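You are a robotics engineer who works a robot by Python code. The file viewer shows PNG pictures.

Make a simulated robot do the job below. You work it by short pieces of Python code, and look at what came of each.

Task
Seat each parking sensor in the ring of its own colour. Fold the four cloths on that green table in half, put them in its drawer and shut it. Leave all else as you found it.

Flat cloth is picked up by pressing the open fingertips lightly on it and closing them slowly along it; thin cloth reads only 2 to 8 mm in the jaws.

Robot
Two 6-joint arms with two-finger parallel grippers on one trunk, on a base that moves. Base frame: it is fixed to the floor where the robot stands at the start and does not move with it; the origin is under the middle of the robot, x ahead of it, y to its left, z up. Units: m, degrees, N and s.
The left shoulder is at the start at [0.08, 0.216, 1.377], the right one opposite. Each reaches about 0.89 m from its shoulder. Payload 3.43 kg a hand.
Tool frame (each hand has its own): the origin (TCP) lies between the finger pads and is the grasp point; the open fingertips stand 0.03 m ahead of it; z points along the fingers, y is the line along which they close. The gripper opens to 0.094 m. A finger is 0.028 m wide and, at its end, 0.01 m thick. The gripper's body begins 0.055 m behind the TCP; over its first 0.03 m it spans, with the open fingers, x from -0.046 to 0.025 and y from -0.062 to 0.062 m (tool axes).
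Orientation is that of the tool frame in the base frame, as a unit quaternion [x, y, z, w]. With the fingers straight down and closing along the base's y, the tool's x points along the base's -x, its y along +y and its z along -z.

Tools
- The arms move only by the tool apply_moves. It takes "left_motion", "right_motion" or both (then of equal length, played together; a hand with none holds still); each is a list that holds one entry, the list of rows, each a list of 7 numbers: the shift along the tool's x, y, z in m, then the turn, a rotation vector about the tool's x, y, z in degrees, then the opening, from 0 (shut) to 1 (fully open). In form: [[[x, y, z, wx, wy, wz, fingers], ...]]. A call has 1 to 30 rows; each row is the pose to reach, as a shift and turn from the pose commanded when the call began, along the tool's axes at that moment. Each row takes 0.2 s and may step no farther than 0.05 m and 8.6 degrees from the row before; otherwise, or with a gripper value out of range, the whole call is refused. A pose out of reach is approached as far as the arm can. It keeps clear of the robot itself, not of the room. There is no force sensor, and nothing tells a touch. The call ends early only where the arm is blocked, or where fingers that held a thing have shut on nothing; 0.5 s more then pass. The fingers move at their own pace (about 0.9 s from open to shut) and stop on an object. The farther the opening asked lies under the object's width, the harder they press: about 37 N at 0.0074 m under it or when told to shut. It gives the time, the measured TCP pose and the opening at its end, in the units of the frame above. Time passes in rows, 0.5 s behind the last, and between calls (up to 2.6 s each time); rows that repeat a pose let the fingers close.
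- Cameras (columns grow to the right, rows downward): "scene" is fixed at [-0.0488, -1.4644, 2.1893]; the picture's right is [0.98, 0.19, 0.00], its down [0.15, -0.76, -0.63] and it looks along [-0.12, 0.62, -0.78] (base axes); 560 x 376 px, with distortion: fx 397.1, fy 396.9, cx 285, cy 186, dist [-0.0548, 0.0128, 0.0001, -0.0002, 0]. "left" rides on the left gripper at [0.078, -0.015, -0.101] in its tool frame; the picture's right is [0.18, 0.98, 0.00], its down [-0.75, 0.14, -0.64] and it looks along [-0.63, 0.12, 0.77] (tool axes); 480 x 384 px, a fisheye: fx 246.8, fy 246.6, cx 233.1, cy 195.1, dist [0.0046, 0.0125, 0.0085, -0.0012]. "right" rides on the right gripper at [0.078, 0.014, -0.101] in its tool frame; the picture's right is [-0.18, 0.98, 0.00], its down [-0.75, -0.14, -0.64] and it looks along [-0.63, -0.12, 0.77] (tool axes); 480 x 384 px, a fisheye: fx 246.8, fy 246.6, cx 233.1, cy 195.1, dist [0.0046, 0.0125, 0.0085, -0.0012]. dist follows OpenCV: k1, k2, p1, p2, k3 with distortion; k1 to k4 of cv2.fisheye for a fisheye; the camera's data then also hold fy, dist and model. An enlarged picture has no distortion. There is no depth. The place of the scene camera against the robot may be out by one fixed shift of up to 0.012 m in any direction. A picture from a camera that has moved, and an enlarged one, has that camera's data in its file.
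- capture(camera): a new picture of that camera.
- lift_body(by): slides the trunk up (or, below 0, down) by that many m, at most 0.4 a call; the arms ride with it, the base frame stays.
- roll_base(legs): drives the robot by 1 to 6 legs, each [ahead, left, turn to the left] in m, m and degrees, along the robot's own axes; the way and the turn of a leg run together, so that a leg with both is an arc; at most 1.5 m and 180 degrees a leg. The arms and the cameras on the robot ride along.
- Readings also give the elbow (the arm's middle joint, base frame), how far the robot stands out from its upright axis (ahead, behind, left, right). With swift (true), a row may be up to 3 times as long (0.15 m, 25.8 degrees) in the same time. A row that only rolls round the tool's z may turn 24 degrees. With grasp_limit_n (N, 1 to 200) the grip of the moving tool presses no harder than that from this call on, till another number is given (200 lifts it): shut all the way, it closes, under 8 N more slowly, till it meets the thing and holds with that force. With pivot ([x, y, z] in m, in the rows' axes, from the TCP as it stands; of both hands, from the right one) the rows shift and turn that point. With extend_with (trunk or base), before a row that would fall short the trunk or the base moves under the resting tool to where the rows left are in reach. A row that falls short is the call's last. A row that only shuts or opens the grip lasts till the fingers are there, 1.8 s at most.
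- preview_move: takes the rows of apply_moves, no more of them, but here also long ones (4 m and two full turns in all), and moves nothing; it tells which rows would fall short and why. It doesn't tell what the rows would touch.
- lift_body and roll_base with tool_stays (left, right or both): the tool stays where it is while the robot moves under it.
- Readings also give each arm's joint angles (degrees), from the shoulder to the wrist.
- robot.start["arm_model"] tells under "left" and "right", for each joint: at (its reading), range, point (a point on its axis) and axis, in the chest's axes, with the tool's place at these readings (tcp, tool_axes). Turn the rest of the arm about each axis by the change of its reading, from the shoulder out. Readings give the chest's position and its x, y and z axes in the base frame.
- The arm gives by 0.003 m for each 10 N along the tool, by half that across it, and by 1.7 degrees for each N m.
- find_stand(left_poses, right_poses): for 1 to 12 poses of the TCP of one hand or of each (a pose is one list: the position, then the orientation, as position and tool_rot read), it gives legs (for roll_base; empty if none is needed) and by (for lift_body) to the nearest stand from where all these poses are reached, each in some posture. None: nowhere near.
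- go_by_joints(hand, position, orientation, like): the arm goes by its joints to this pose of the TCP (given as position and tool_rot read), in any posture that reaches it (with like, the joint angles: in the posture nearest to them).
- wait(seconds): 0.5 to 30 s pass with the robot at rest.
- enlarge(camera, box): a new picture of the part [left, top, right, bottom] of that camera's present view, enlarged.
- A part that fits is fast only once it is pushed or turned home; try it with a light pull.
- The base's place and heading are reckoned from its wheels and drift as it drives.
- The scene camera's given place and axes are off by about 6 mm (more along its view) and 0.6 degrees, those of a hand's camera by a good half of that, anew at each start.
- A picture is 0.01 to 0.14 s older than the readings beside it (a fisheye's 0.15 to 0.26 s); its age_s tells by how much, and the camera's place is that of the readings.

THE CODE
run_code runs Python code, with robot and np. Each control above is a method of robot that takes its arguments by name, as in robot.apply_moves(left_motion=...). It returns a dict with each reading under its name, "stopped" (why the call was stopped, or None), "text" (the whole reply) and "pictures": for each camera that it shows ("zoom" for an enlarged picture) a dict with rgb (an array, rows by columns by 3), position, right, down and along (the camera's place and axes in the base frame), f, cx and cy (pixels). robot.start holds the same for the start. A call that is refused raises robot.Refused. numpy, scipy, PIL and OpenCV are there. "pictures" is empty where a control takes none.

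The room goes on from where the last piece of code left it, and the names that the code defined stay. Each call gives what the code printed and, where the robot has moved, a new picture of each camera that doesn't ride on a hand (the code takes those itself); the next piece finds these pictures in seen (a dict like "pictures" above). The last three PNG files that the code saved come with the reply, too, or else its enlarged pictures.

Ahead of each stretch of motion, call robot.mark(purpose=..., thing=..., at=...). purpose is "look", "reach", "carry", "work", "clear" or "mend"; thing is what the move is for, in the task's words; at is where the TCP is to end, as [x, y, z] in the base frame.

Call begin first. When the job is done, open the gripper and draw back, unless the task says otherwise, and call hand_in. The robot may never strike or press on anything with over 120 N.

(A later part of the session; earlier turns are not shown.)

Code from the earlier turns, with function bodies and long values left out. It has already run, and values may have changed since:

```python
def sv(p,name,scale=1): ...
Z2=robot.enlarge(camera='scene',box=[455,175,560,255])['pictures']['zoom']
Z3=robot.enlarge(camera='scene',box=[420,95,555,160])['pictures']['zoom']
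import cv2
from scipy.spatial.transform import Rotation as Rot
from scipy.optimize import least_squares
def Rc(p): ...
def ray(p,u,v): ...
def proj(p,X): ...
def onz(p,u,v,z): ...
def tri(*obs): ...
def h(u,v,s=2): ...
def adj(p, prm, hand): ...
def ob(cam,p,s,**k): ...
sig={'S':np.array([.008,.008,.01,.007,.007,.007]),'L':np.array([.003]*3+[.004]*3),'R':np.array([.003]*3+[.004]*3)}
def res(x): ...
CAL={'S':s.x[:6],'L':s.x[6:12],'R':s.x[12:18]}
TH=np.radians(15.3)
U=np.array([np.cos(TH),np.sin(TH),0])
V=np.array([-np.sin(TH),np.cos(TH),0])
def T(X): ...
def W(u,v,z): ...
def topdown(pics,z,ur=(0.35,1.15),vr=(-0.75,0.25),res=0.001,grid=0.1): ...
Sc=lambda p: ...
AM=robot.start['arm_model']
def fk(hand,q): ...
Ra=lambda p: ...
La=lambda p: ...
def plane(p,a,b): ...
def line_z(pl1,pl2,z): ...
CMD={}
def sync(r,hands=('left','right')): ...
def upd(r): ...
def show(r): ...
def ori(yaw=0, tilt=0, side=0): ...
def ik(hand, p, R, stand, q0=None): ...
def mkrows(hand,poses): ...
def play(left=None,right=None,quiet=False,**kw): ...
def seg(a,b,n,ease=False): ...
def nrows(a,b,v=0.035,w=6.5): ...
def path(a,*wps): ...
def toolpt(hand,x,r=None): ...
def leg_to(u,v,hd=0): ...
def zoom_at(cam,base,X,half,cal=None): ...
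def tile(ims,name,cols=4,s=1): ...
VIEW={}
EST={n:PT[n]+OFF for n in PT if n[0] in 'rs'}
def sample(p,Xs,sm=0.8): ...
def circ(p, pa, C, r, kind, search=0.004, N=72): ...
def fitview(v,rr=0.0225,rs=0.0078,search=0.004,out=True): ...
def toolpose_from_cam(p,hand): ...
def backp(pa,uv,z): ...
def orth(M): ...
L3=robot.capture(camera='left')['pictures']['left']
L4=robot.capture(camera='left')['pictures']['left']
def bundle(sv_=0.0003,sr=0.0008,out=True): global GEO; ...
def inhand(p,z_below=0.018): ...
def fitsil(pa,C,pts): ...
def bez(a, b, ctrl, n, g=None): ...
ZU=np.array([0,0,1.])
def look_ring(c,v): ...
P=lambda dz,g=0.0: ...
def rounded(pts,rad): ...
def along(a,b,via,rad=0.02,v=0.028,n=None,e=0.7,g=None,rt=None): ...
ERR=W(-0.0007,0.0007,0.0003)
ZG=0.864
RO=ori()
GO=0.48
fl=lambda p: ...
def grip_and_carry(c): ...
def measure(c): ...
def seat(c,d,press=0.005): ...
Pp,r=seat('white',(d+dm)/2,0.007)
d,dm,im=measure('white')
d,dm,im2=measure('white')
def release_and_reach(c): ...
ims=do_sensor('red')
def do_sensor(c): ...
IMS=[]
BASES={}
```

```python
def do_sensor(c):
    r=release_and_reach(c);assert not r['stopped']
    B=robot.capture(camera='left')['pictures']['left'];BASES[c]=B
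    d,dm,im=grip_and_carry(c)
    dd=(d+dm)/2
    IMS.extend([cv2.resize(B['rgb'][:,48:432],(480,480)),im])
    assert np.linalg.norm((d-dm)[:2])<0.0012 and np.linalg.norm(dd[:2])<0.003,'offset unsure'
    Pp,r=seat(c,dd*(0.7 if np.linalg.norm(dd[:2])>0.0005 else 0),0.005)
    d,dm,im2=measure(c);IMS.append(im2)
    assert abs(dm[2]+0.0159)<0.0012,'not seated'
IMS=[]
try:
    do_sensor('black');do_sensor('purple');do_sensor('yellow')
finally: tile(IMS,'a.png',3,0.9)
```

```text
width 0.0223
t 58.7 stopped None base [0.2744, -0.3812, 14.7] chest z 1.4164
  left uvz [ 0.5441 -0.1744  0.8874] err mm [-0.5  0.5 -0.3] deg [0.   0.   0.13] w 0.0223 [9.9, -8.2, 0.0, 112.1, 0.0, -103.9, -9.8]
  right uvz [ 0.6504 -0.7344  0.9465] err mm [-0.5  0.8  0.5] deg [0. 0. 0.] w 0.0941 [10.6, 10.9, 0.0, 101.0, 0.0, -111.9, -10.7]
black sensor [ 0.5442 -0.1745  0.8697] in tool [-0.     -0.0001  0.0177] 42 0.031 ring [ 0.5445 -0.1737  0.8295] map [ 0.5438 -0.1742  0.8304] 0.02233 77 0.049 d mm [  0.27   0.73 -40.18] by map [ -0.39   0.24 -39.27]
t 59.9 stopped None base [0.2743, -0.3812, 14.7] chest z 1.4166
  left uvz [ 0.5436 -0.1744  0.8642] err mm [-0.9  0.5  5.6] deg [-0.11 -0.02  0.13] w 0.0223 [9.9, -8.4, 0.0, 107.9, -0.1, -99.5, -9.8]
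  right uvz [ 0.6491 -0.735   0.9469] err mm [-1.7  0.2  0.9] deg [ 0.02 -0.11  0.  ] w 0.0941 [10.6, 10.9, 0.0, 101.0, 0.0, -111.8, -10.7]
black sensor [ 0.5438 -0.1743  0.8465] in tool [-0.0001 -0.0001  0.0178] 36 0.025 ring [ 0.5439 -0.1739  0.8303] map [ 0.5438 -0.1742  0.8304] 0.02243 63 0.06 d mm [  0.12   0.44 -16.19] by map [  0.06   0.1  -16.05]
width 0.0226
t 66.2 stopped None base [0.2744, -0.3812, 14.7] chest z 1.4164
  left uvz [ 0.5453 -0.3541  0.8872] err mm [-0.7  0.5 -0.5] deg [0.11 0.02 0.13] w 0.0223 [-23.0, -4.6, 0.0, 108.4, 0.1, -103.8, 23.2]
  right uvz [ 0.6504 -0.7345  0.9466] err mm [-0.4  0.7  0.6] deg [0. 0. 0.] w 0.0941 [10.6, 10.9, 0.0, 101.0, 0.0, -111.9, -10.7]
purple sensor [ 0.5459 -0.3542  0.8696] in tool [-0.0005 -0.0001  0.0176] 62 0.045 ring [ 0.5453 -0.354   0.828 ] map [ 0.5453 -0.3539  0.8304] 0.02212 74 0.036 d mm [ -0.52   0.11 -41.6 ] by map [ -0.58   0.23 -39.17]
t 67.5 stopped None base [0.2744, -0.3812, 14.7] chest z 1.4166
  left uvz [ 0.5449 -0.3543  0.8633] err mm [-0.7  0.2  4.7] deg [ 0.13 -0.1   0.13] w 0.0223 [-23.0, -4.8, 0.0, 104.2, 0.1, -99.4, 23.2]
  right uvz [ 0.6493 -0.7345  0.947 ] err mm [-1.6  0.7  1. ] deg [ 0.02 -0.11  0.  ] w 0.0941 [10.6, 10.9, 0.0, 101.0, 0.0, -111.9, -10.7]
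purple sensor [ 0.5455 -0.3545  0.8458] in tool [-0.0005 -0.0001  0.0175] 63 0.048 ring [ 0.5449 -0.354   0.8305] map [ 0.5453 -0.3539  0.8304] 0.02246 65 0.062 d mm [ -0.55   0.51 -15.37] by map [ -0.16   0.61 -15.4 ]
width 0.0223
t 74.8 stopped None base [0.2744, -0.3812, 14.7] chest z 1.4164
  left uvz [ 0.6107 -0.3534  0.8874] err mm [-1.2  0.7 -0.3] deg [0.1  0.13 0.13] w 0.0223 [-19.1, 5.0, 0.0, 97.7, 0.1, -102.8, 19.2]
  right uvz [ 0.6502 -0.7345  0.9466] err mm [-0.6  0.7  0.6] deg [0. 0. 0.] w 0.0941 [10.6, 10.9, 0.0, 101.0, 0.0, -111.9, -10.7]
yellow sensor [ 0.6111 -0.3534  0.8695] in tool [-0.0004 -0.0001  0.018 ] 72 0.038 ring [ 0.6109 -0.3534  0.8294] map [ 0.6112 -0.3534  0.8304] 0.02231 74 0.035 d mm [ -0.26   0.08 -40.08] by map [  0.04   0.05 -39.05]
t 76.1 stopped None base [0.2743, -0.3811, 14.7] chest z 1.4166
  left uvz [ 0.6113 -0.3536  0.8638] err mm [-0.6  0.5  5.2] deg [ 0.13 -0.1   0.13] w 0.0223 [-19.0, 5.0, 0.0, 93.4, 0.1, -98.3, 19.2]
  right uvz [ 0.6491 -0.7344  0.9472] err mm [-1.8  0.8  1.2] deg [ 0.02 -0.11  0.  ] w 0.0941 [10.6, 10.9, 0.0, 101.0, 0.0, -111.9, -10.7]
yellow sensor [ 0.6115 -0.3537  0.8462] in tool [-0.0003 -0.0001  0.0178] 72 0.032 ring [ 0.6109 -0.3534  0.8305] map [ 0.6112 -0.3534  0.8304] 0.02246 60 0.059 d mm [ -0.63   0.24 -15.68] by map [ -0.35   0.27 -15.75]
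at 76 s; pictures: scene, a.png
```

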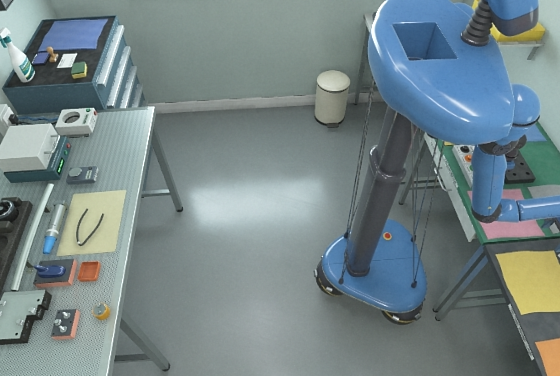

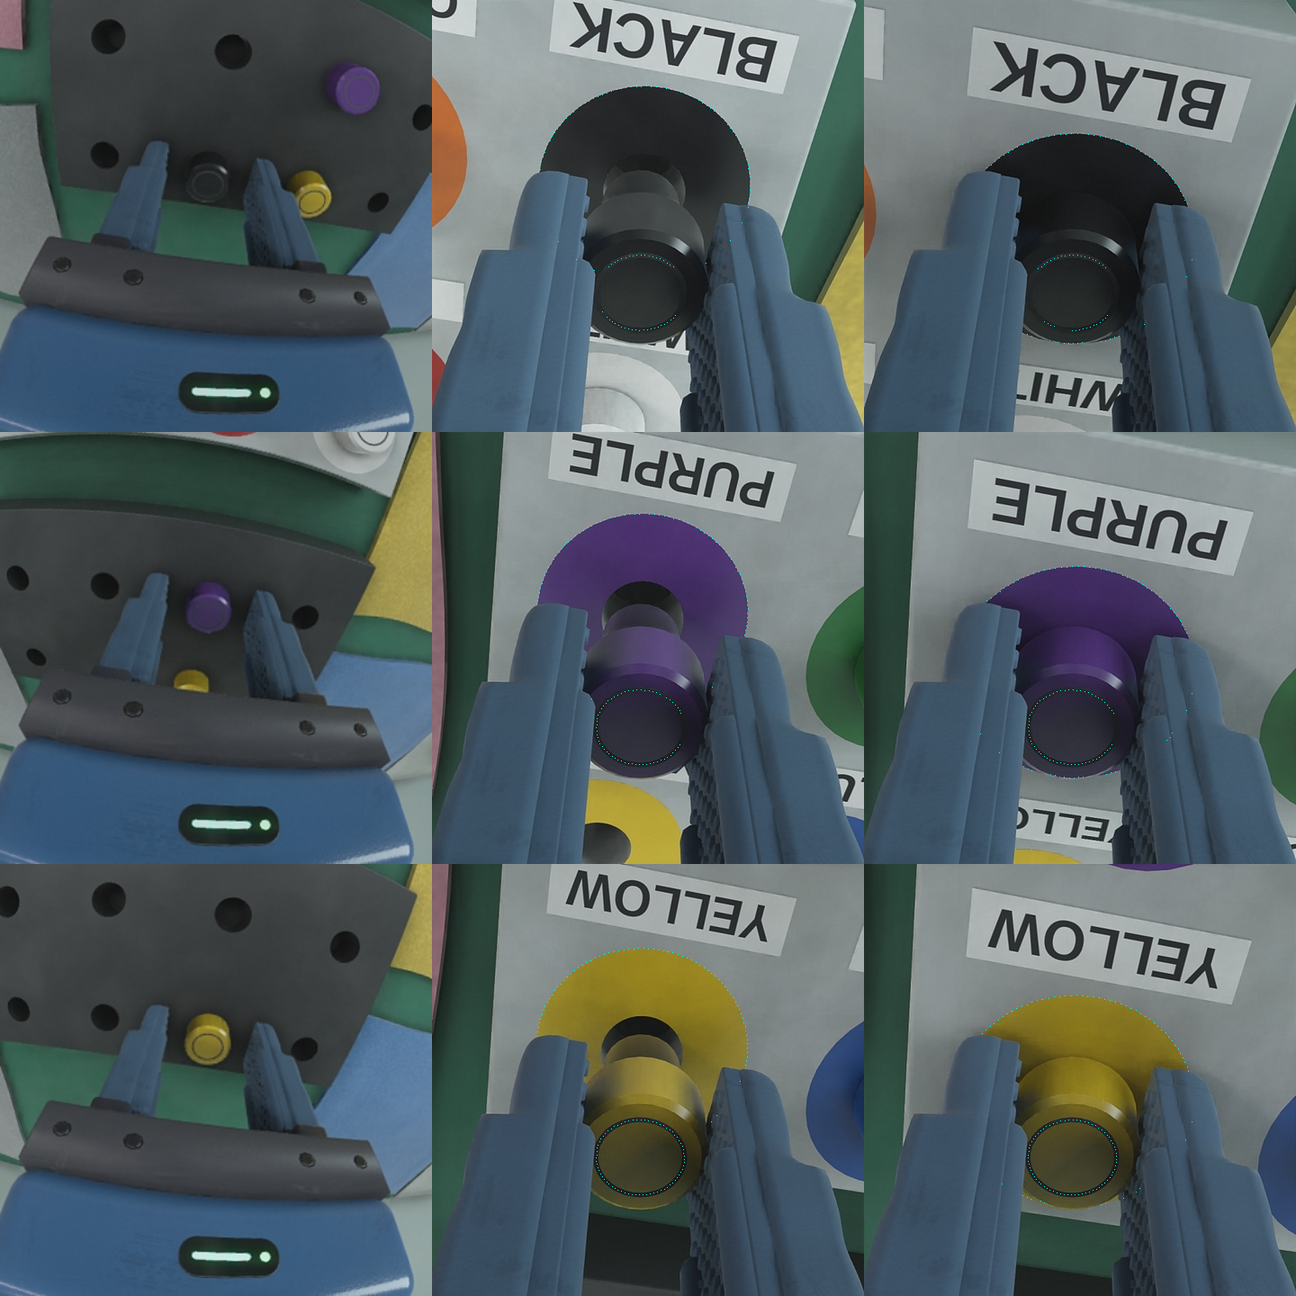

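```python
L7=robot.capture(camera='left')['pictures']['left'];R7=robot.capture(camera='right')['pictures']['right']
RF1=robot.enlarge(camera='right',box=[110,135,190,215])['pictures']['zoom'];RF2=robot.enlarge(camera='right',box=[285,105,365,185])['pictures']['zoom']
tile([RF1['rgb'],RF2['rgb']],'a.png',2,2)
A1=topdown([La(L4)],0.806,ur=(0.42,1.04),vr=(-0.72,-0.1),res=0.001,grid=0.05)
A2=topdown([La(VIEW[5]['base'])],0.806,ur=(0.42,1.04),vr=(-0.72,-0.1),res=0.001,grid=0.05)
A3=topdown([Ra(R7)],0.806,ur=(0.42,1.04),vr=(-0.72,-0.1),res=0.001,grid=0.05)
tile([A1,A2,A3],'b.png',3)
sv(L7,'c.png',2)
```

```text
at 76 s; pictures: a.png, b.png, c.png
```

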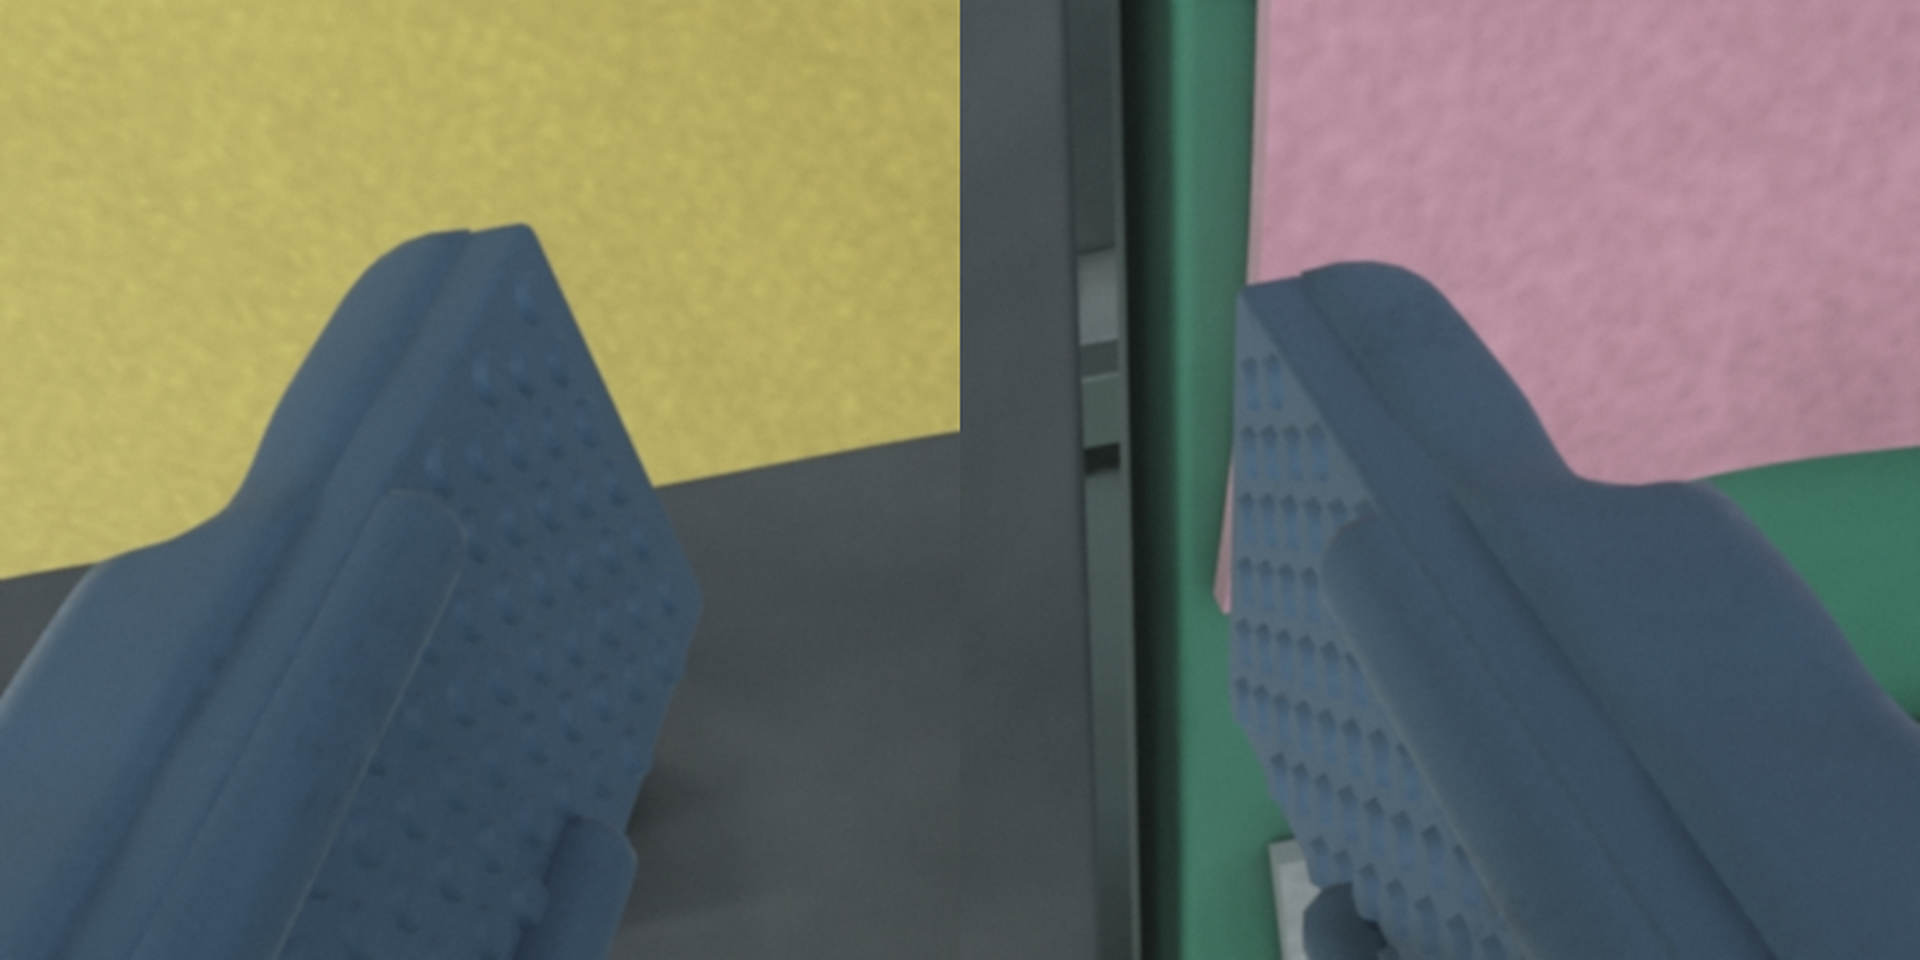

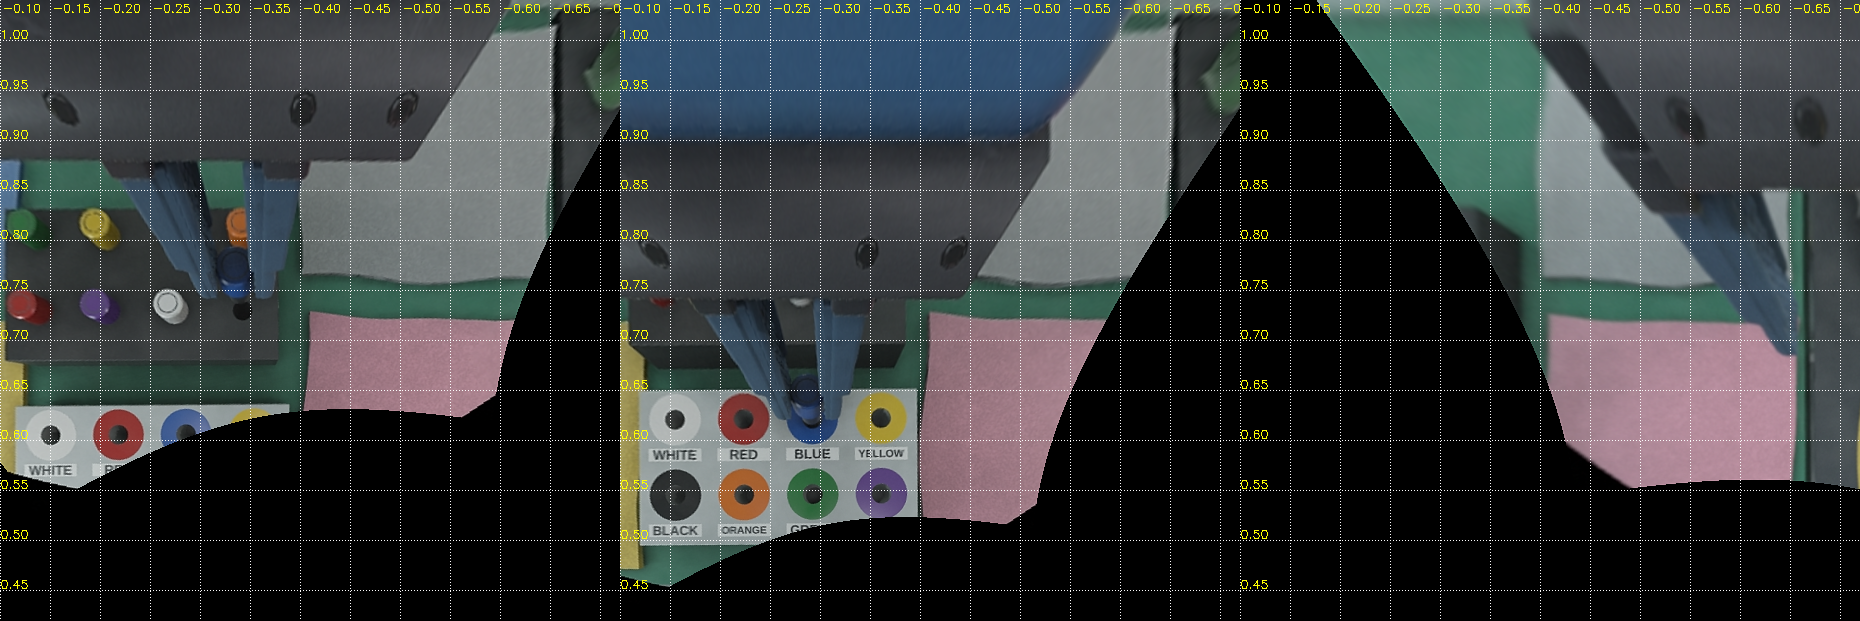

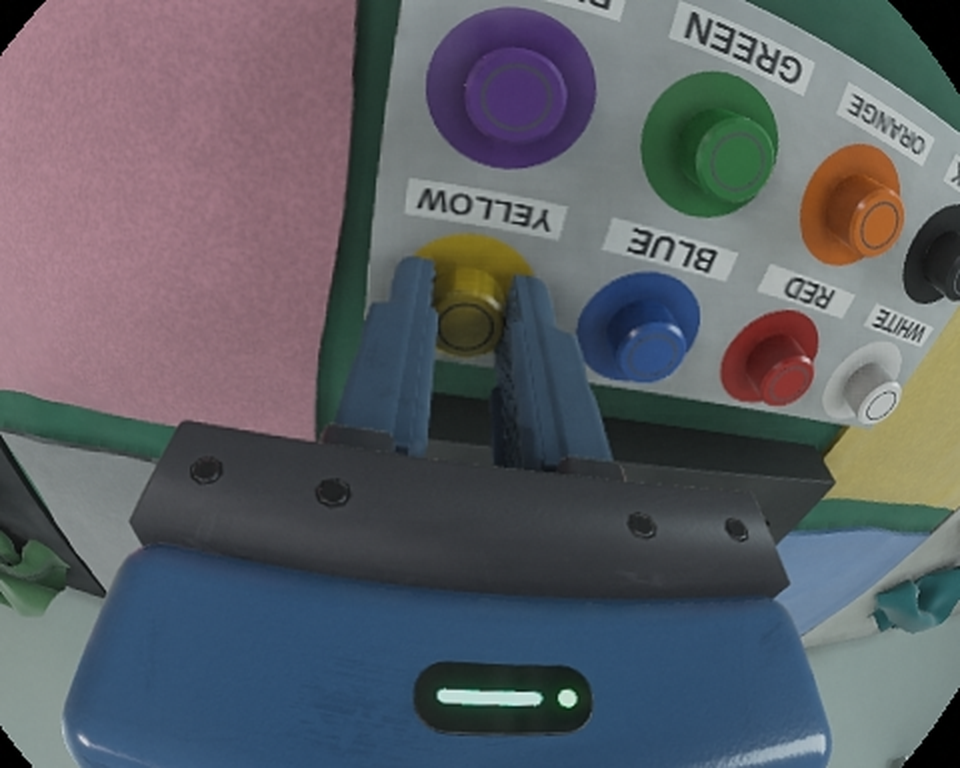

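```python
Xp,e=tri((La(L4),*h(325,217)),(La(VIEW[5]['base']),*h(226,410)),(La(L3),*h(294,266)));print('pink corner',T(Xp),e)
Xp,e=tri((La(L4),*h(325,217)),(La(VIEW[5]['base']),*h(226,410)));print('pink corner',T(Xp),e)
# holder: bottom and top of its near right corner in view 5
pa=La(VIEW[5]['base']);top=onz(pa,*h(262,375),0.8302);o,d=ray(pa,*h(275,340));t=((top-o)[:2]@d[:2])/(d[:2]@d[:2]);print('holder corner',T(top),T(o+t*d))
pa=La(L7);top=onz(pa,*h(834,482),0.8302);o,d=ray(pa,*h(787,461));
# plane sweep on the pink cloth's texture
PZ=robot.enlarge(camera='left',box=[60,60,180,180])['pictures']['zoom']
RFING=[(RF1,(1,-1),h(530,221)),(RF1,(-1,-1),h(704,603)),(RF2,(1,1),h(279,287)),(RF2,(-1,1),h(268,712))]
Xg,e=tri((La(L4),*h(336,290)),(La(L3),*h(309,346)));
def resR(c):
    r=[]
    for p,(sx,sy),uv in RFING:
        t,Rt=toolpose_from_cam(p,'right');r+=list((proj(adj(p,c,0),t+Rt@np.array([sx*(0.014+GEO[5]),sy*(0.0941/2+GEO[4]),0.03]))-uv)/1.0)
    r+=list((proj(adj(R7,c,0),Xp)-h(933,274))/1.0)
    return np.r_[r,c/sig['R']]
s=least_squares(resR,np.zeros(6),x_scale=1e-3);print(s.x*1000,s.fun);CAL['R']=s.x
for Z,n,pts in((Z2,'pink',[(169,151),(675,129),(921,567),(367,595)]),(Z3,'yellow',[(82,258),(455,244)]),(Z3,'blue',[(503,235),(872,221),(1051,483)]),(Z2,'grey',[(740,115),(995,548)])):
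    print(n,[T(onz(Sc(Z),*h(*q),0.806)) for q in pts])
Z11=robot.enlarge(camera='left',box=[0,150,120,270])['pictures']['zoom'];sv(Z11,'a.png',2);sv(PZ,'b.png',2)
```

```text
pink corner [ 0.7284 -0.4089  0.8051] [0.0002, 0.0003, 0.0005]
pink corner [ 0.7284 -0.4092  0.8051] [0.0001, 0.0001]
holder corner [ 0.6764 -0.3739  0.8302] [ 0.6755 -0.3759  0.8042]
[ 0.4618  1.4942  4.3311  5.073  -3.1676  0.0928] [-0.4836  0.5258 -0.4523 -0.7135  0.0714  3.0039  0.9206 -3.2626 -0.0934  0.1919  0.1539  0.4981  1.4437  1.2683 -0.7919  0.0232]
pink [array([ 0.4705, -0.3974,  0.806 ]), array([ 0.7211, -0.4035,  0.806 ]), array([ 0.7177, -0.6509,  0.806 ]), array([ 0.4664, -0.6453,  0.806 ])]
yellow [array([0.4669, 0.1343, 0.806 ]), array([0.7192, 0.1288, 0.806 ])]
blue [array([0.7546, 0.1351, 0.806 ]), array([1.0075, 0.1298, 0.806 ]), array([ 1.0035, -0.1179,  0.806 ])]
grey [array([ 0.7568, -0.3977,  0.806 ]), array([ 0.7555, -0.644 ,  0.806 ])]
at 76 s; pictures: a.png, b.png
```

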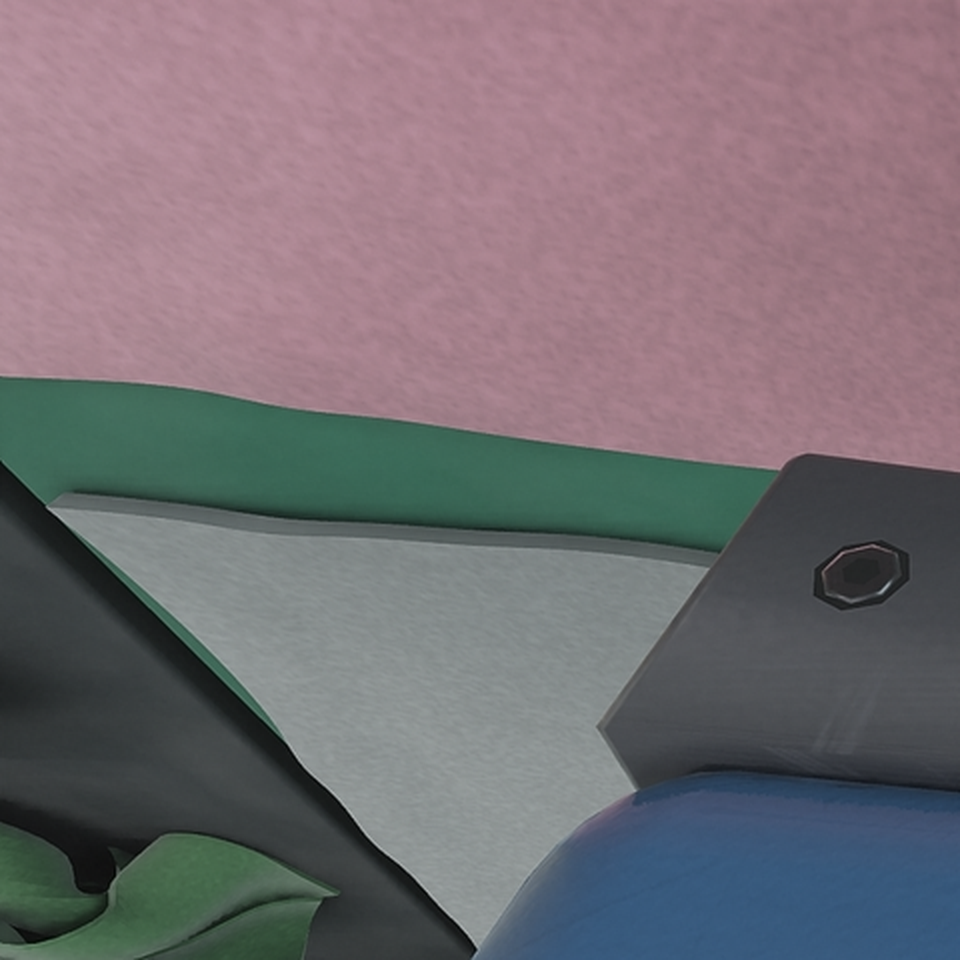

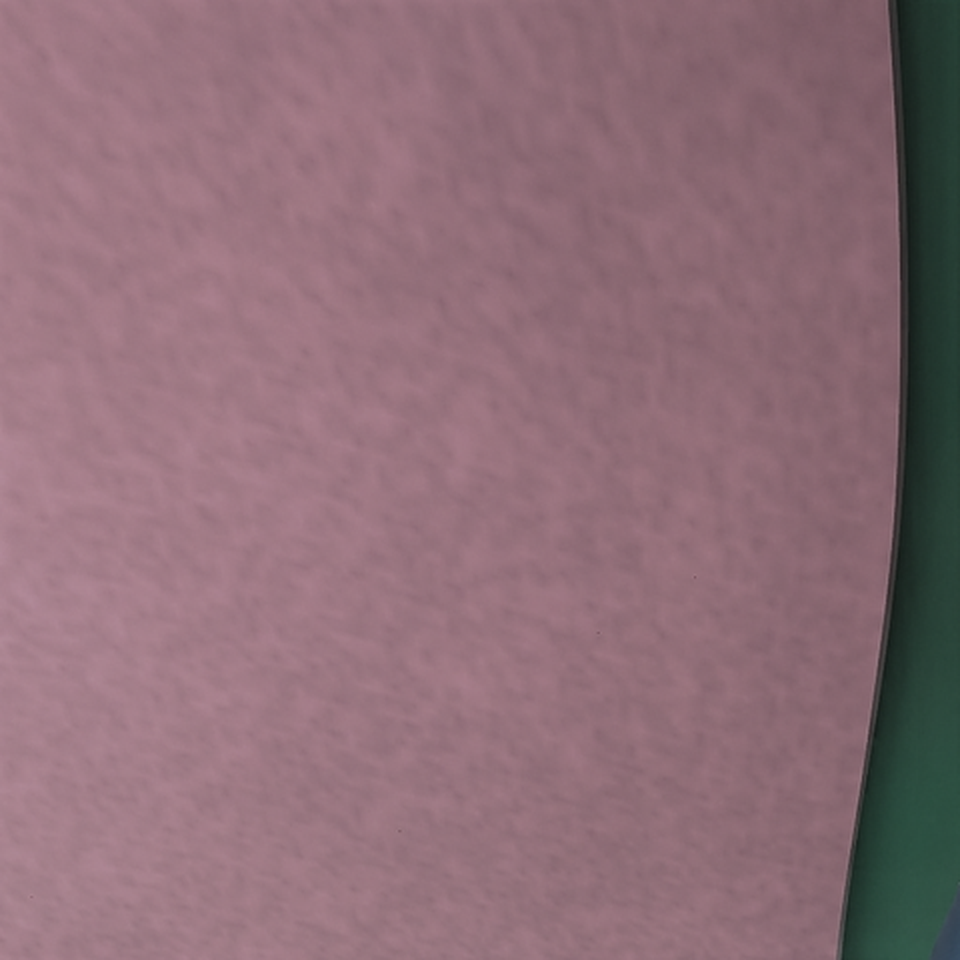

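```python
def tip(u,v,z,R,g,d=0.03): return (W(u,v,z)-R.apply([0,0,d]),R,g)
def chk(hand,poses,stand):
    q=None
    for lab,ps in poses:
        if q is None:
            q=np.array(AM[hand]['at'],float);q[6]=60 if hand=='left' else -60
            o=min((ik(hand,ps[0],ps[1],stand,np.r_[q[:6],s]) for s in(-90,0,90)),key=lambda o:o[1])
        else: o=ik(hand,ps[0],ps[1],stand,q)
        q=o[0];print(hand,lab,*o)
for stand in [(-0.06,-0.53,0,1.35)]:
    print(stand)
    chk('left',[('h0',tip(0.422,-0.25,0.73,ori(-90,35),0,0.018)),('h.2',tip(0.222,-0.25,0.73,ori(-90,15),0,0.018)),('h.32',tip(0.10,-0.25,0.73,ori(-90,0),0,0.018))],stand)
    for hand,v,y in(('left',-0.45,-90),('right',-0.61,90)):
        chk(hand,[('hover',tip(0.598,v,0.86,ori(y),0)),('pinch',tip(0.598,v,0.803,ori(y),0)),('lift',tip(0.598,v,0.94,ori(y,0),0)),('lift t',tip(0.54,v,0.92,ori(y,20),0)),('table',tip(0.47,v,0.83,ori(y,35),0)),('over',tip(0.40,v+.06,0.86,ori(y,25),0)),('row1',tip(0.32,v+.06,0.72,ori(y,25),0)),('over2',tip(0.3,v+.06,0.84,ori(y,10),0)),('row2',tip(0.19,v+.06,0.72,ori(y,0),0))],stand)
    chk('right',[('far',tip(0.785,-0.53,0.803,ori(0,45),0)),('far2',tip(0.5,-0.53,0.81,ori(0,45),0))],stand)
```

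```text
(-0.06, -0.53, 0, 1.35)
left h0 [  13.  -10.    0.   94.   10.  -49. -107.] 0.0 [-0.01 -0.32  0.99]
left h.2 [  24.  -31.    0.  114.    6.  -70. -115.] 0.0 [-0.12 -0.38  1.02]
left h.32 [  39.  -40.    0.  119.   -0.  -79. -129.] 0.0 [-0.14 -0.44  1.05]
left hover [-13.  43.   0.  51.  -0. -94. -77.] 0.0 [ 0.29 -0.38  1.11]
left pinch [-13.  46.   0.  35.  -0. -81. -77.] 0.0 [ 0.3  -0.38  1.13]
left lift [ -13.   44.    0.   63.   -0. -107.  -77.] 0.0 [ 0.29 -0.38  1.12]
left lift t [-17.  21.   0.  97.  -6. -99. -75.] 0.0 [ 0.18 -0.36  1.02]
left table [-23.  -2.   0. 105. -14. -71. -66.] 0.0 [ 0.04 -0.32  0.99]
left over [-15.  -8.   0. 121.  -6. -88. -76.] 0.0 [ 0.   -0.31  0.99]
left row1 [-21. -21.   0. 106. -10. -61. -66.] 0.0 [-0.07 -0.28  1.  ]
left over2 [ -18.  -15.    0.  126.   -3. -102.  -73.] 0.0 [-0.04 -0.3   0.99]
left row2 [-24. -27.   0. 113.  -0. -87. -66.] 0.0 [-0.1  -0.26  1.01]
right hover [-13.  43.   0.  51.   0. -94. -77.] 0.0 [ 0.29 -0.68  1.11]
right pinch [-13.  46.   0.  35.   0. -81. -77.] 0.0 [ 0.3  -0.68  1.13]
right lift [ -13.   44.    0.   63.    0. -107.  -77.] 0.0 [ 0.29 -0.68  1.12]
right lift t [-17.  21.   0.  97.  -6. -99. -75.] 0.0 [ 0.18 -0.7   1.02]
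right table [-23.  -2.   0. 105. -14. -71. -66.] 0.0 [ 0.04 -0.74  0.99]
right over [-35.  -0.   0. 113. -14. -91. -58.] 0.0 [ 0.05 -0.73  0.99]
right row1 [-44. -11.   0.  98. -18. -69. -42.] 0.0 [-0.01 -0.77  0.99]
right over2 [ -39.   -6.    0.  118.   -7. -104.  -53.] 0.0 [ 0.02 -0.74  0.99]
right row2 [-49. -15.   0. 105.   0. -90. -41.] 0.0 [-0.02 -0.79  0.99]
right far [-19.  52.   0.  12. -30. -20.  41.] 54.7 [ 0.31 -0.65  1.16]
right far2 [-44.  47.   0.   2. -69. -60. 100.] 116.4 [ 0.23 -0.54  1.13]
at 76 s; pictures: none, as the robot has not moved
```

```python
a=CMD['left'];seatp=np.r_[a[0][:2],ZG-0.0005]
robot.mark(purpose='clear',thing='yellow parking sensor',at=fl(seatp+ZU*0.04))
play(left=[(seatp,RO,0.0),(seatp,RO,GO)],quiet=True)
a=CMD['left'];up=(a[0]+ZU*0.035,RO,GO)
b=(W(0.60,-0.19,0.945),ori(-90,20),0.34)
rows=seg(a,up,2)+along(up,b,[np.r_[a[0][:2],0.945]],0.04,n=13,e=0.3)
robot.mark(purpose='reach',thing='drawer handle',at=fl(W(0.415,-0.25,0.745)))
r=play(left=rows)
L8=robot.capture(camera='left')['pictures']['left'];sv(L8,'a.png',2)
lg=leg_to(-0.04,-0.53);print(lg)
r=robot.roll_base(legs=[lg]);upd(r);sync(r)
r=robot.lift_body(by=-0.065);upd(r);sync(r);show(r)
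L9=robot.capture(camera='left')['pictures']['left'];sv(L9,'b.png',2)
R9=robot.capture(camera='right')['pictures']['right'];sv(R9,'c.png',2)
```

```text
t 80.5 stopped None base [0.2744, -0.3812, 14.7] chest z 1.4164
  left uvz [ 0.5991 -0.1885  0.9448] err mm [-0.9  1.5 -0.2] deg [ 0.06 -0.14  0.02] w 0.0324 [7.7, -9.5, 0.0, 121.5, 2.6, -92.2, -97.0]
  right uvz [ 0.6503 -0.7344  0.9466] err mm [-0.6  0.8  0.6] deg [0. 0. 0.] w 0.0941 [10.6, 10.9, 0.0, 101.0, 0.0, -111.9, -10.7]
[-0.2036135479621129, -0.09097171815984982, 0.600000000000004]
t 84.1 stopped None base [0.1012, -0.5265, 15.5] chest z 1.3512
  left uvz [ 0.389  -0.2771  0.8806] err mm [0. 0. 0.] deg [0. 0. 0.] w 0.0324 [7.5, -9.4, 0.0, 121.7, 2.5, -92.4, -96.7]
  right uvz [ 0.4452 -0.8219  0.8822] err mm [0. 0. 0.] deg [0. 0. 0.] w 0.0941 [10.6, 11.0, 0.0, 101.1, 0.0, -112.0, -10.6]
at 84 s; pictures: scene, a.png, b.png, c.png
```

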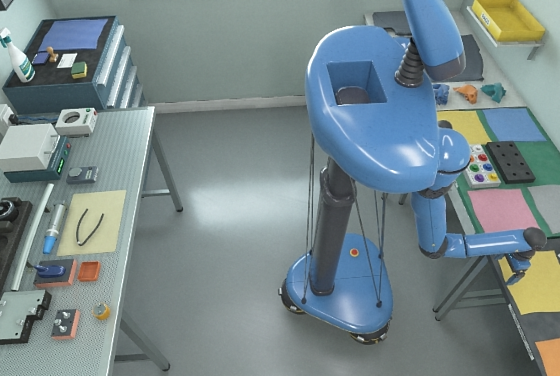

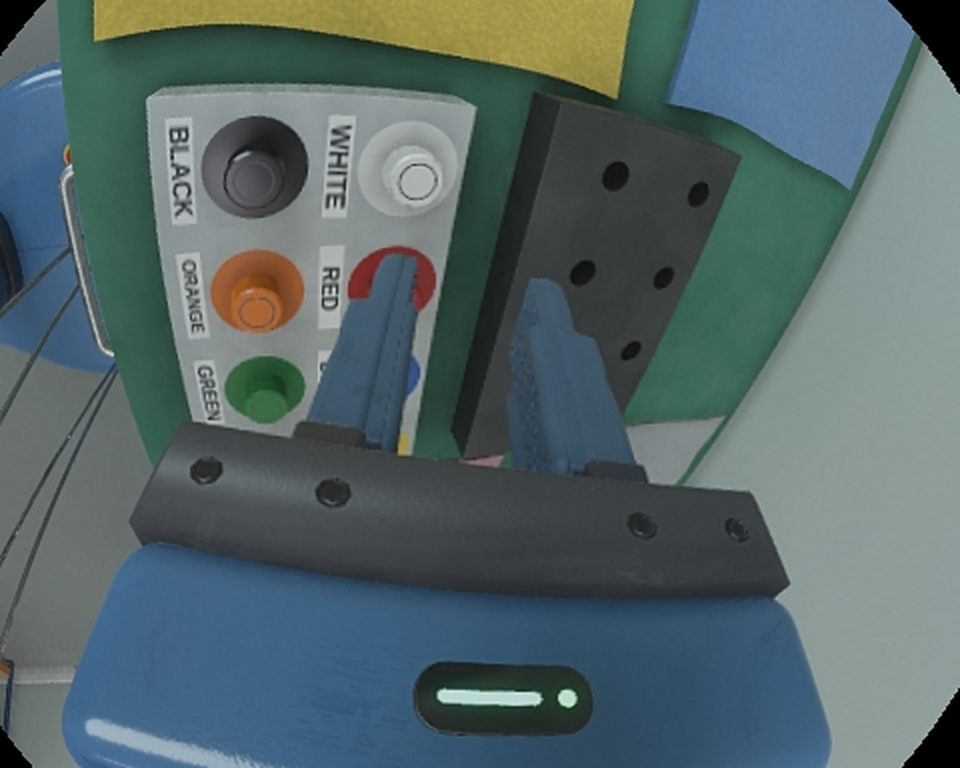

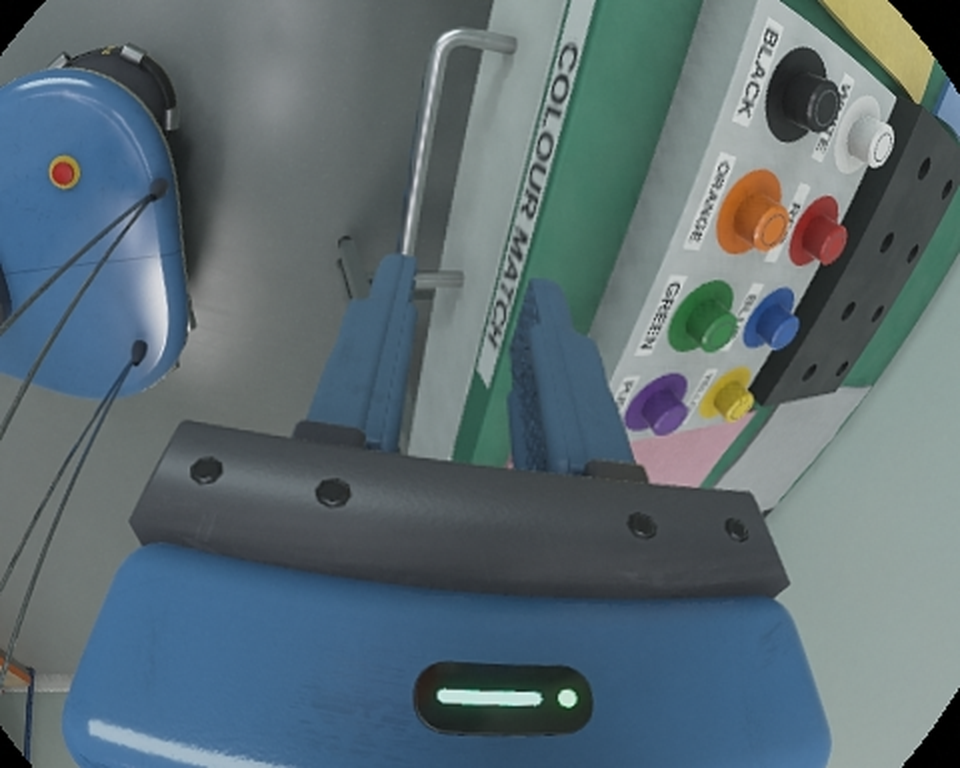

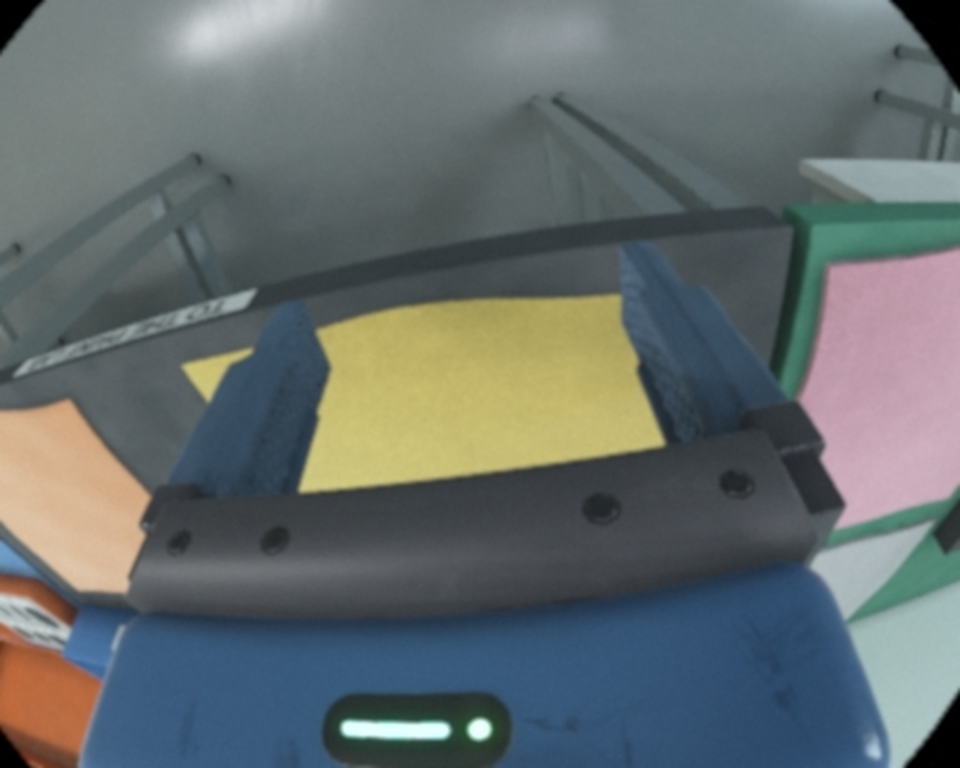

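```python
MAP={n:T(EST[n]) for n in EST};O=np.zeros(3)
def Tv(X): X=np.array(X);return np.array([X@U,X@V,X[2]])
def T(X): return Tv(np.array(X)-O)
def W(u,v,z): return O+u*U+v*V+np.array([0,0,z])
def show(r):
    print('t',r['time_s'],'stopped',r['stopped'],'base',r.get('robot x, y, heading'),'uv',T(np.r_[r['robot x, y, heading'][:2],0])[:2],'chest z',r['chest position'][2])
    for k in('left','right'):
        p=np.array(r[k+'_position']);Rm=Rot.from_quat(r[k+'_tool_rot']);e=(CMD[k][1].inv()*Rm).as_rotvec(degrees=True)
        print(' ',k,'tip',T(p+Rm.apply([0,0,.03])),'err mm',np.round(1000*Tv(p-CMD[k][0]),1),'deg',np.round(e,2),'w',r[k+'_gripper_width'],r[k+'_joint angles'])
def reloc(cam,cols,apply=True,search=0.012,half=40):
    global O,U,V,TH
    B=robot.capture(camera=cam)['pictures'][cam];A=La if cam=='left' else Ra;obs=[];ims=[]
    for c in cols:
        X=W(*MAP['r'+c]);p=zoom_at(cam,B,X,half);f=circ(p,A(p),X,GEO[2],'edge',search)
        im=p['rgb'].copy()
        if f and f['n']>25 and abs(f['r']-GEO[2])<0.001:
            obs.append((c,p,f))
            for q in f['uv']: cv2.circle(im,(int(round(q[0])),int(round(q[1]))),1,(0,255,255),-1)
        ims.append(im)
    def rs(x):
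        r=[];th=TH+x[2];U2=np.array([np.cos(th),np.sin(th),0]);V2=np.array([-np.sin(th),np.cos(th),0]);c0=W(0.577,-0.264,0)+[x[0],x[1],0]
        for c,p,f in obs:
            m=MAP['r'+c];X=c0+(m[0]-0.577)*U2+(m[1]+0.264)*V2
            Q=backp(A(p),f['uv'],m[2]+x[3]);r+=list((np.hypot(*(Q[:,:2]-X[:2]).T)-GEO[2])/0.0002)
        return np.r_[r,x[3]/0.003,x[2]/0.02]
    d0=np.mean([f['C']-W(*MAP['r'+c]) for c,p,f in obs],0)
    s=least_squares(rs,[d0[0],d0[1],0,0],x_scale=1e-3,loss='soft_l1');x=s.x
    print('reloc',[o[0] for o in obs],'shift uv mm',Tv([x[0],x[1],0])[:2]*1000,'turn deg',np.degrees(x[2]),'dz mm',x[3]*1000,'rms',np.std(s.fun)*0.2)
    if apply:
        c0=W(0.577,-0.264,0)+[x[0],x[1],0];TH=TH+x[2];U=np.array([np.cos(TH),np.sin(TH),0]);V=np.array([-np.sin(TH),np.cos(TH),0]);O=c0-0.577*U+0.264*V
    return ims
ims=reloc('left',['black','orange','green','red','purple'],half=32);tile(ims,'a.png',5,0.6)
ZH=robot.enlarge(camera='left',box=[170,5,300,165])['pictures']['zoom'];sv(ZH,'b.png',2)
for nm,a_,b_ in(('bar L',(441,44),(68,172)),):
    X,e=tri((La(L9),*h(*a_)),(La(L8),*h(*b_)));print(nm,T(X),e)
for q in [(441,44),(422,140),(407,245),(512,45),(459,280)]: print(q,T(onz(La(L9),*h(*q),0.729)))
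print('pink NR',T(onz(Ra(R9),*h(828,265),0.805)),'table NR',T(onz(Ra(R9),*h(803,222),0.802)))
```

```text
reloc ['black', 'orange', 'green', 'red', 'purple'] shift uv mm [-2.069  -2.3537] turn deg -0.015988852518157726 dz mm -0.7347747353376708 rms 0.1162350781845432
bar L [ 0.4191 -0.1972  0.7173] [0.0041, 0.0041]
(441, 44) [ 0.417  -0.2009  0.729 ]
(422, 140) [ 0.4164 -0.2511  0.729 ]
(407, 245) [ 0.4175 -0.3113  0.729 ]
(512, 45) [ 0.4531 -0.1944  0.729 ]
(459, 280) [ 0.4531 -0.3338  0.729 ]
pink NR [ 0.4734 -0.6559  0.805 ] table NR [ 0.4526 -0.6724  0.802 ]
at 84 s; pictures: a.png, b.png
```

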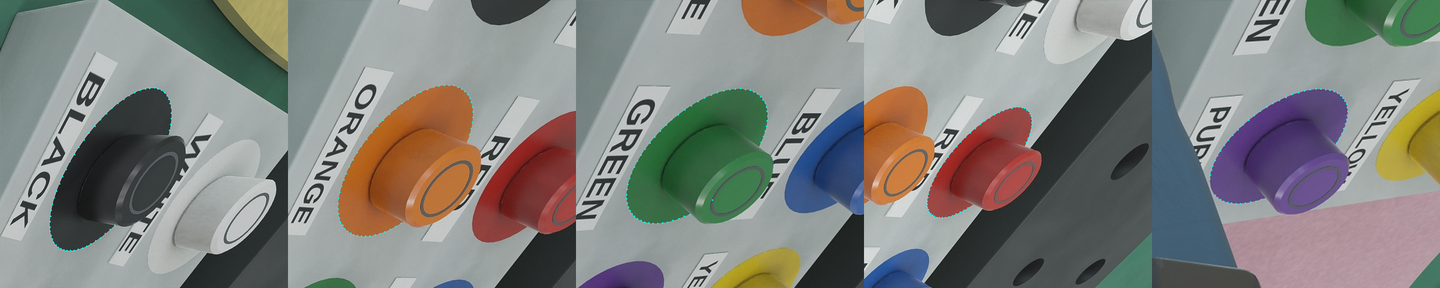

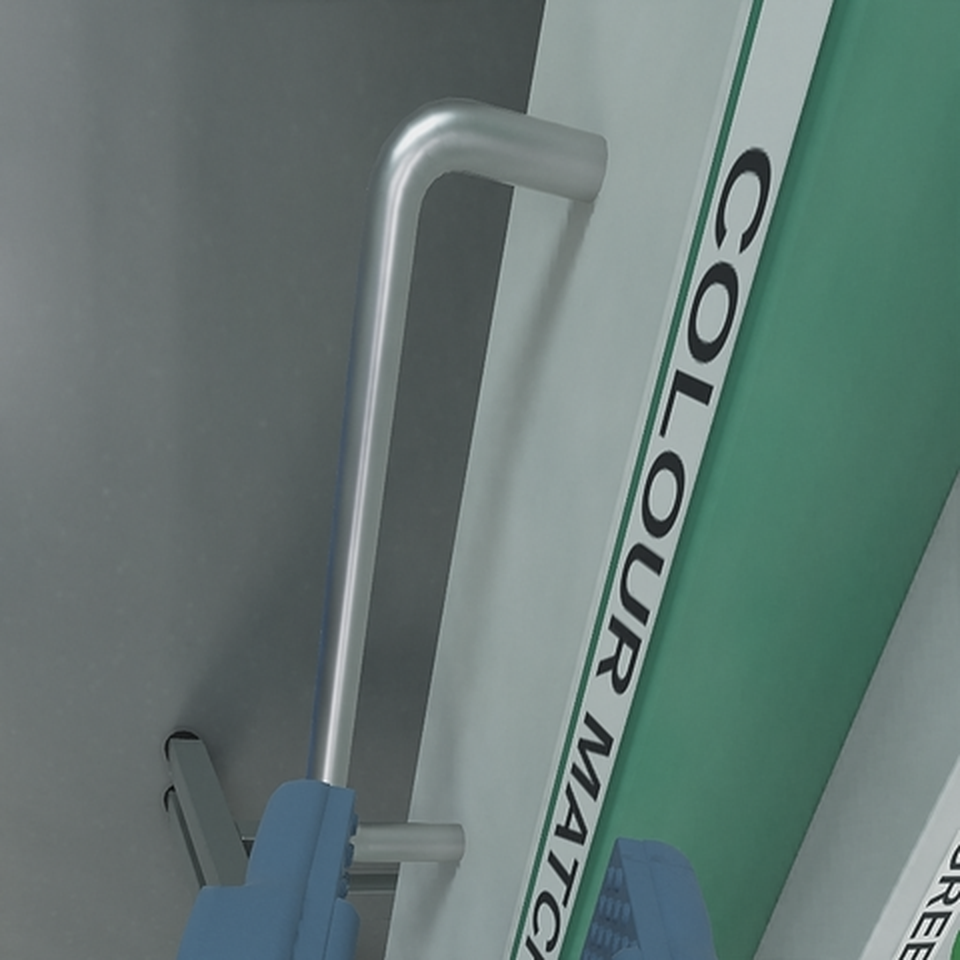

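```python
def tip(u,v,z,R,g,d=0.03): return (W(u,v,z)-R.apply([0,0,d]),R,g)
RH=ori(-90,30);gH=tip(0.417,-0.25,0.729,RH,0.34,0.016)
robot.mark(purpose='reach',thing='drawer handle',at=fl(gH[0]))
a=CMD['left']
r=play(left=along(a,gH,[gH[0]-RH.apply([0,0,0.06])],0.04,n=7,rt=lambda t:t*1.6)+[gH])
L10=robot.capture(camera='left')['pictures']['left'];sv(L10,'a.png',2)
```

```text
t 86.0 stopped None base [0.1012, -0.5265, 15.5] uv [-0.0392 -0.5324] chest z 1.3512
  left tip [ 0.4235 -0.2504  0.7166] err mm [-0.4 -0.3 -0.3] deg [ 0.15 -0.15  0.1 ] w 0.0324 [13.2, -11.6, 0.0, 95.9, 8.3, -55.5, -106.5]
  right tip [ 0.4473 -0.8196  0.8518] err mm [-0.1  0.  -0.4] deg [0. 0. 0.] w 0.0941 [10.6, 10.9, 0.0, 101.0, 0.0, -112.0, -10.6]
at 86 s; pictures: scene, a.png
```

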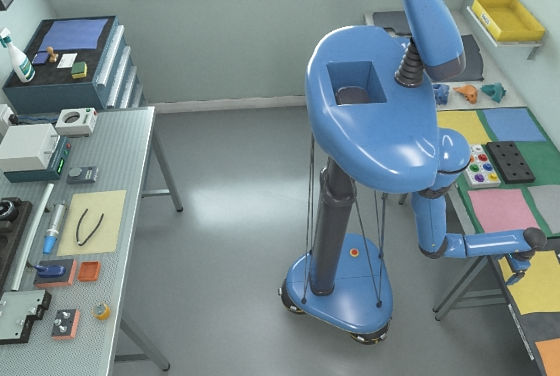

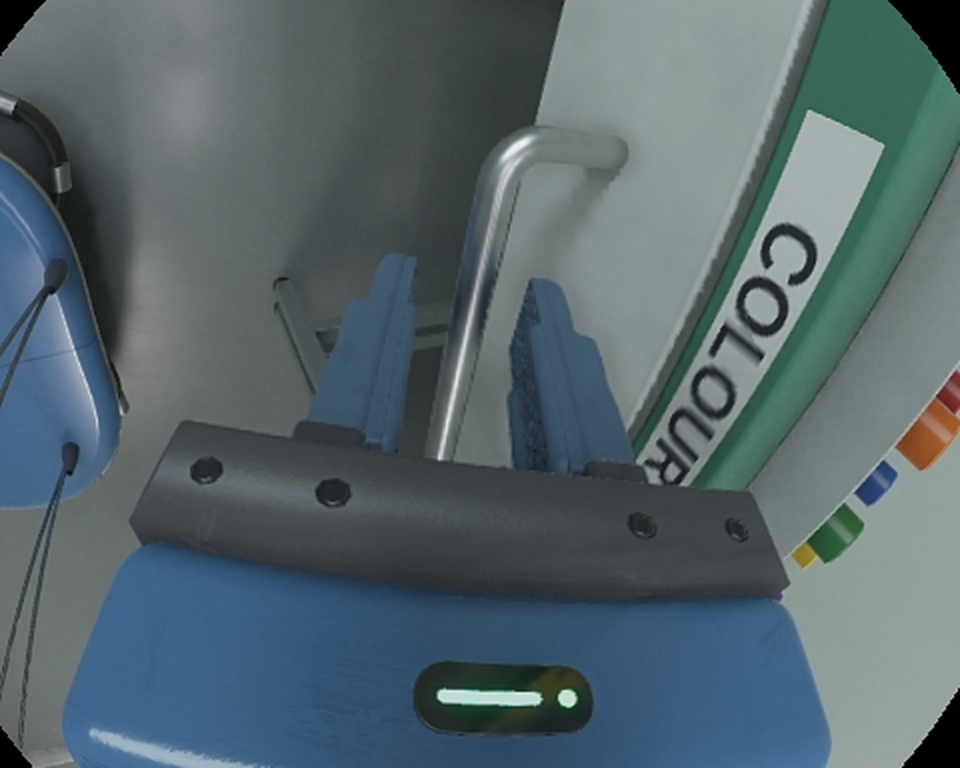

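```python
def hp(d,g=0.0,v=-0.25): return tip(0.417-d,v,0.729,ori(-90,max(0,30*(1-d/0.30))),g,0.016)
r=play(left=[hp(0)],grasp_limit_n=20)
robot.mark(purpose='work',thing='drawer',at=fl(hp(0.17)[0]))
r=play(left=[hp(0.004),hp(0.010)])
e=Tv(np.array(r['left_position'])-CMD['left'][0])
if e[0]<0.005 and not r['stopped']:
    r=play(left=[hp(d) for d in (0.018,0.033,0.053,0.075,0.097,0.118,0.138,0.154,0.165,0.17)])
L11=robot.capture(camera='left')['pictures']['left'];sv(L11,'a.png',2)
R11=robot.capture(camera='right')['pictures']['right'];sv(R11,'b.png',2)
```

```text
t 87.4 stopped None base [0.1012, -0.5265, 15.5] uv [-0.0392 -0.5324] chest z 1.3512
  left tip [ 0.424  -0.2505  0.7166] err mm [ 0.1 -0.5 -0.3] deg [ 0.11 -0.07 -0.54] w 0.0098 [13.2, -11.6, 0.0, 95.9, 8.3, -55.5, -105.8]
  right tip [ 0.4473 -0.8197  0.8517] err mm [-0.1 -0.1 -0.5] deg [0. 0. 0.] w 0.0941 [10.6, 11.0, 0.0, 101.0, 0.0, -112.0, -10.6]
t 88.3 stopped None base [0.1012, -0.5265, 15.5] uv [-0.0392 -0.5324] chest z 1.3512
  left tip [ 0.4154 -0.2506  0.7166] err mm [ 1.5 -0.6 -0.2] deg [-0.23 -0.13 -0.63] w 0.0098 [13.4, -12.6, 0.0, 97.0, 8.1, -56.2, -105.9]
  right tip [ 0.4474 -0.8197  0.8517] err mm [-0.  -0.1 -0.5] deg [0.   0.   0.11] w 0.0941 [10.6, 11.0, 0.0, 101.0, 0.0, -112.0, -10.6]
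t 90.2 stopped None base [0.1012, -0.5265, 15.5] uv [-0.0392 -0.5324] chest z 1.3512
  left tip [ 0.2744 -0.2515  0.7162] err mm [22.7 -1.3  0.4] deg [-2.94 -0.33 -0.76] w 0.0098 [20.3, -26.6, 0.0, 110.9, 6.2, -69.6, -111.2]
  right tip [ 0.4471 -0.8199  0.8516] err mm [-0.3 -0.3 -0.6] deg [0. 0. 0.] w 0.0941 [10.6, 10.9, 0.0, 101.0, 0.0, -111.9, -10.6]
at 90 s; pictures: scene, a.png, b.png
```

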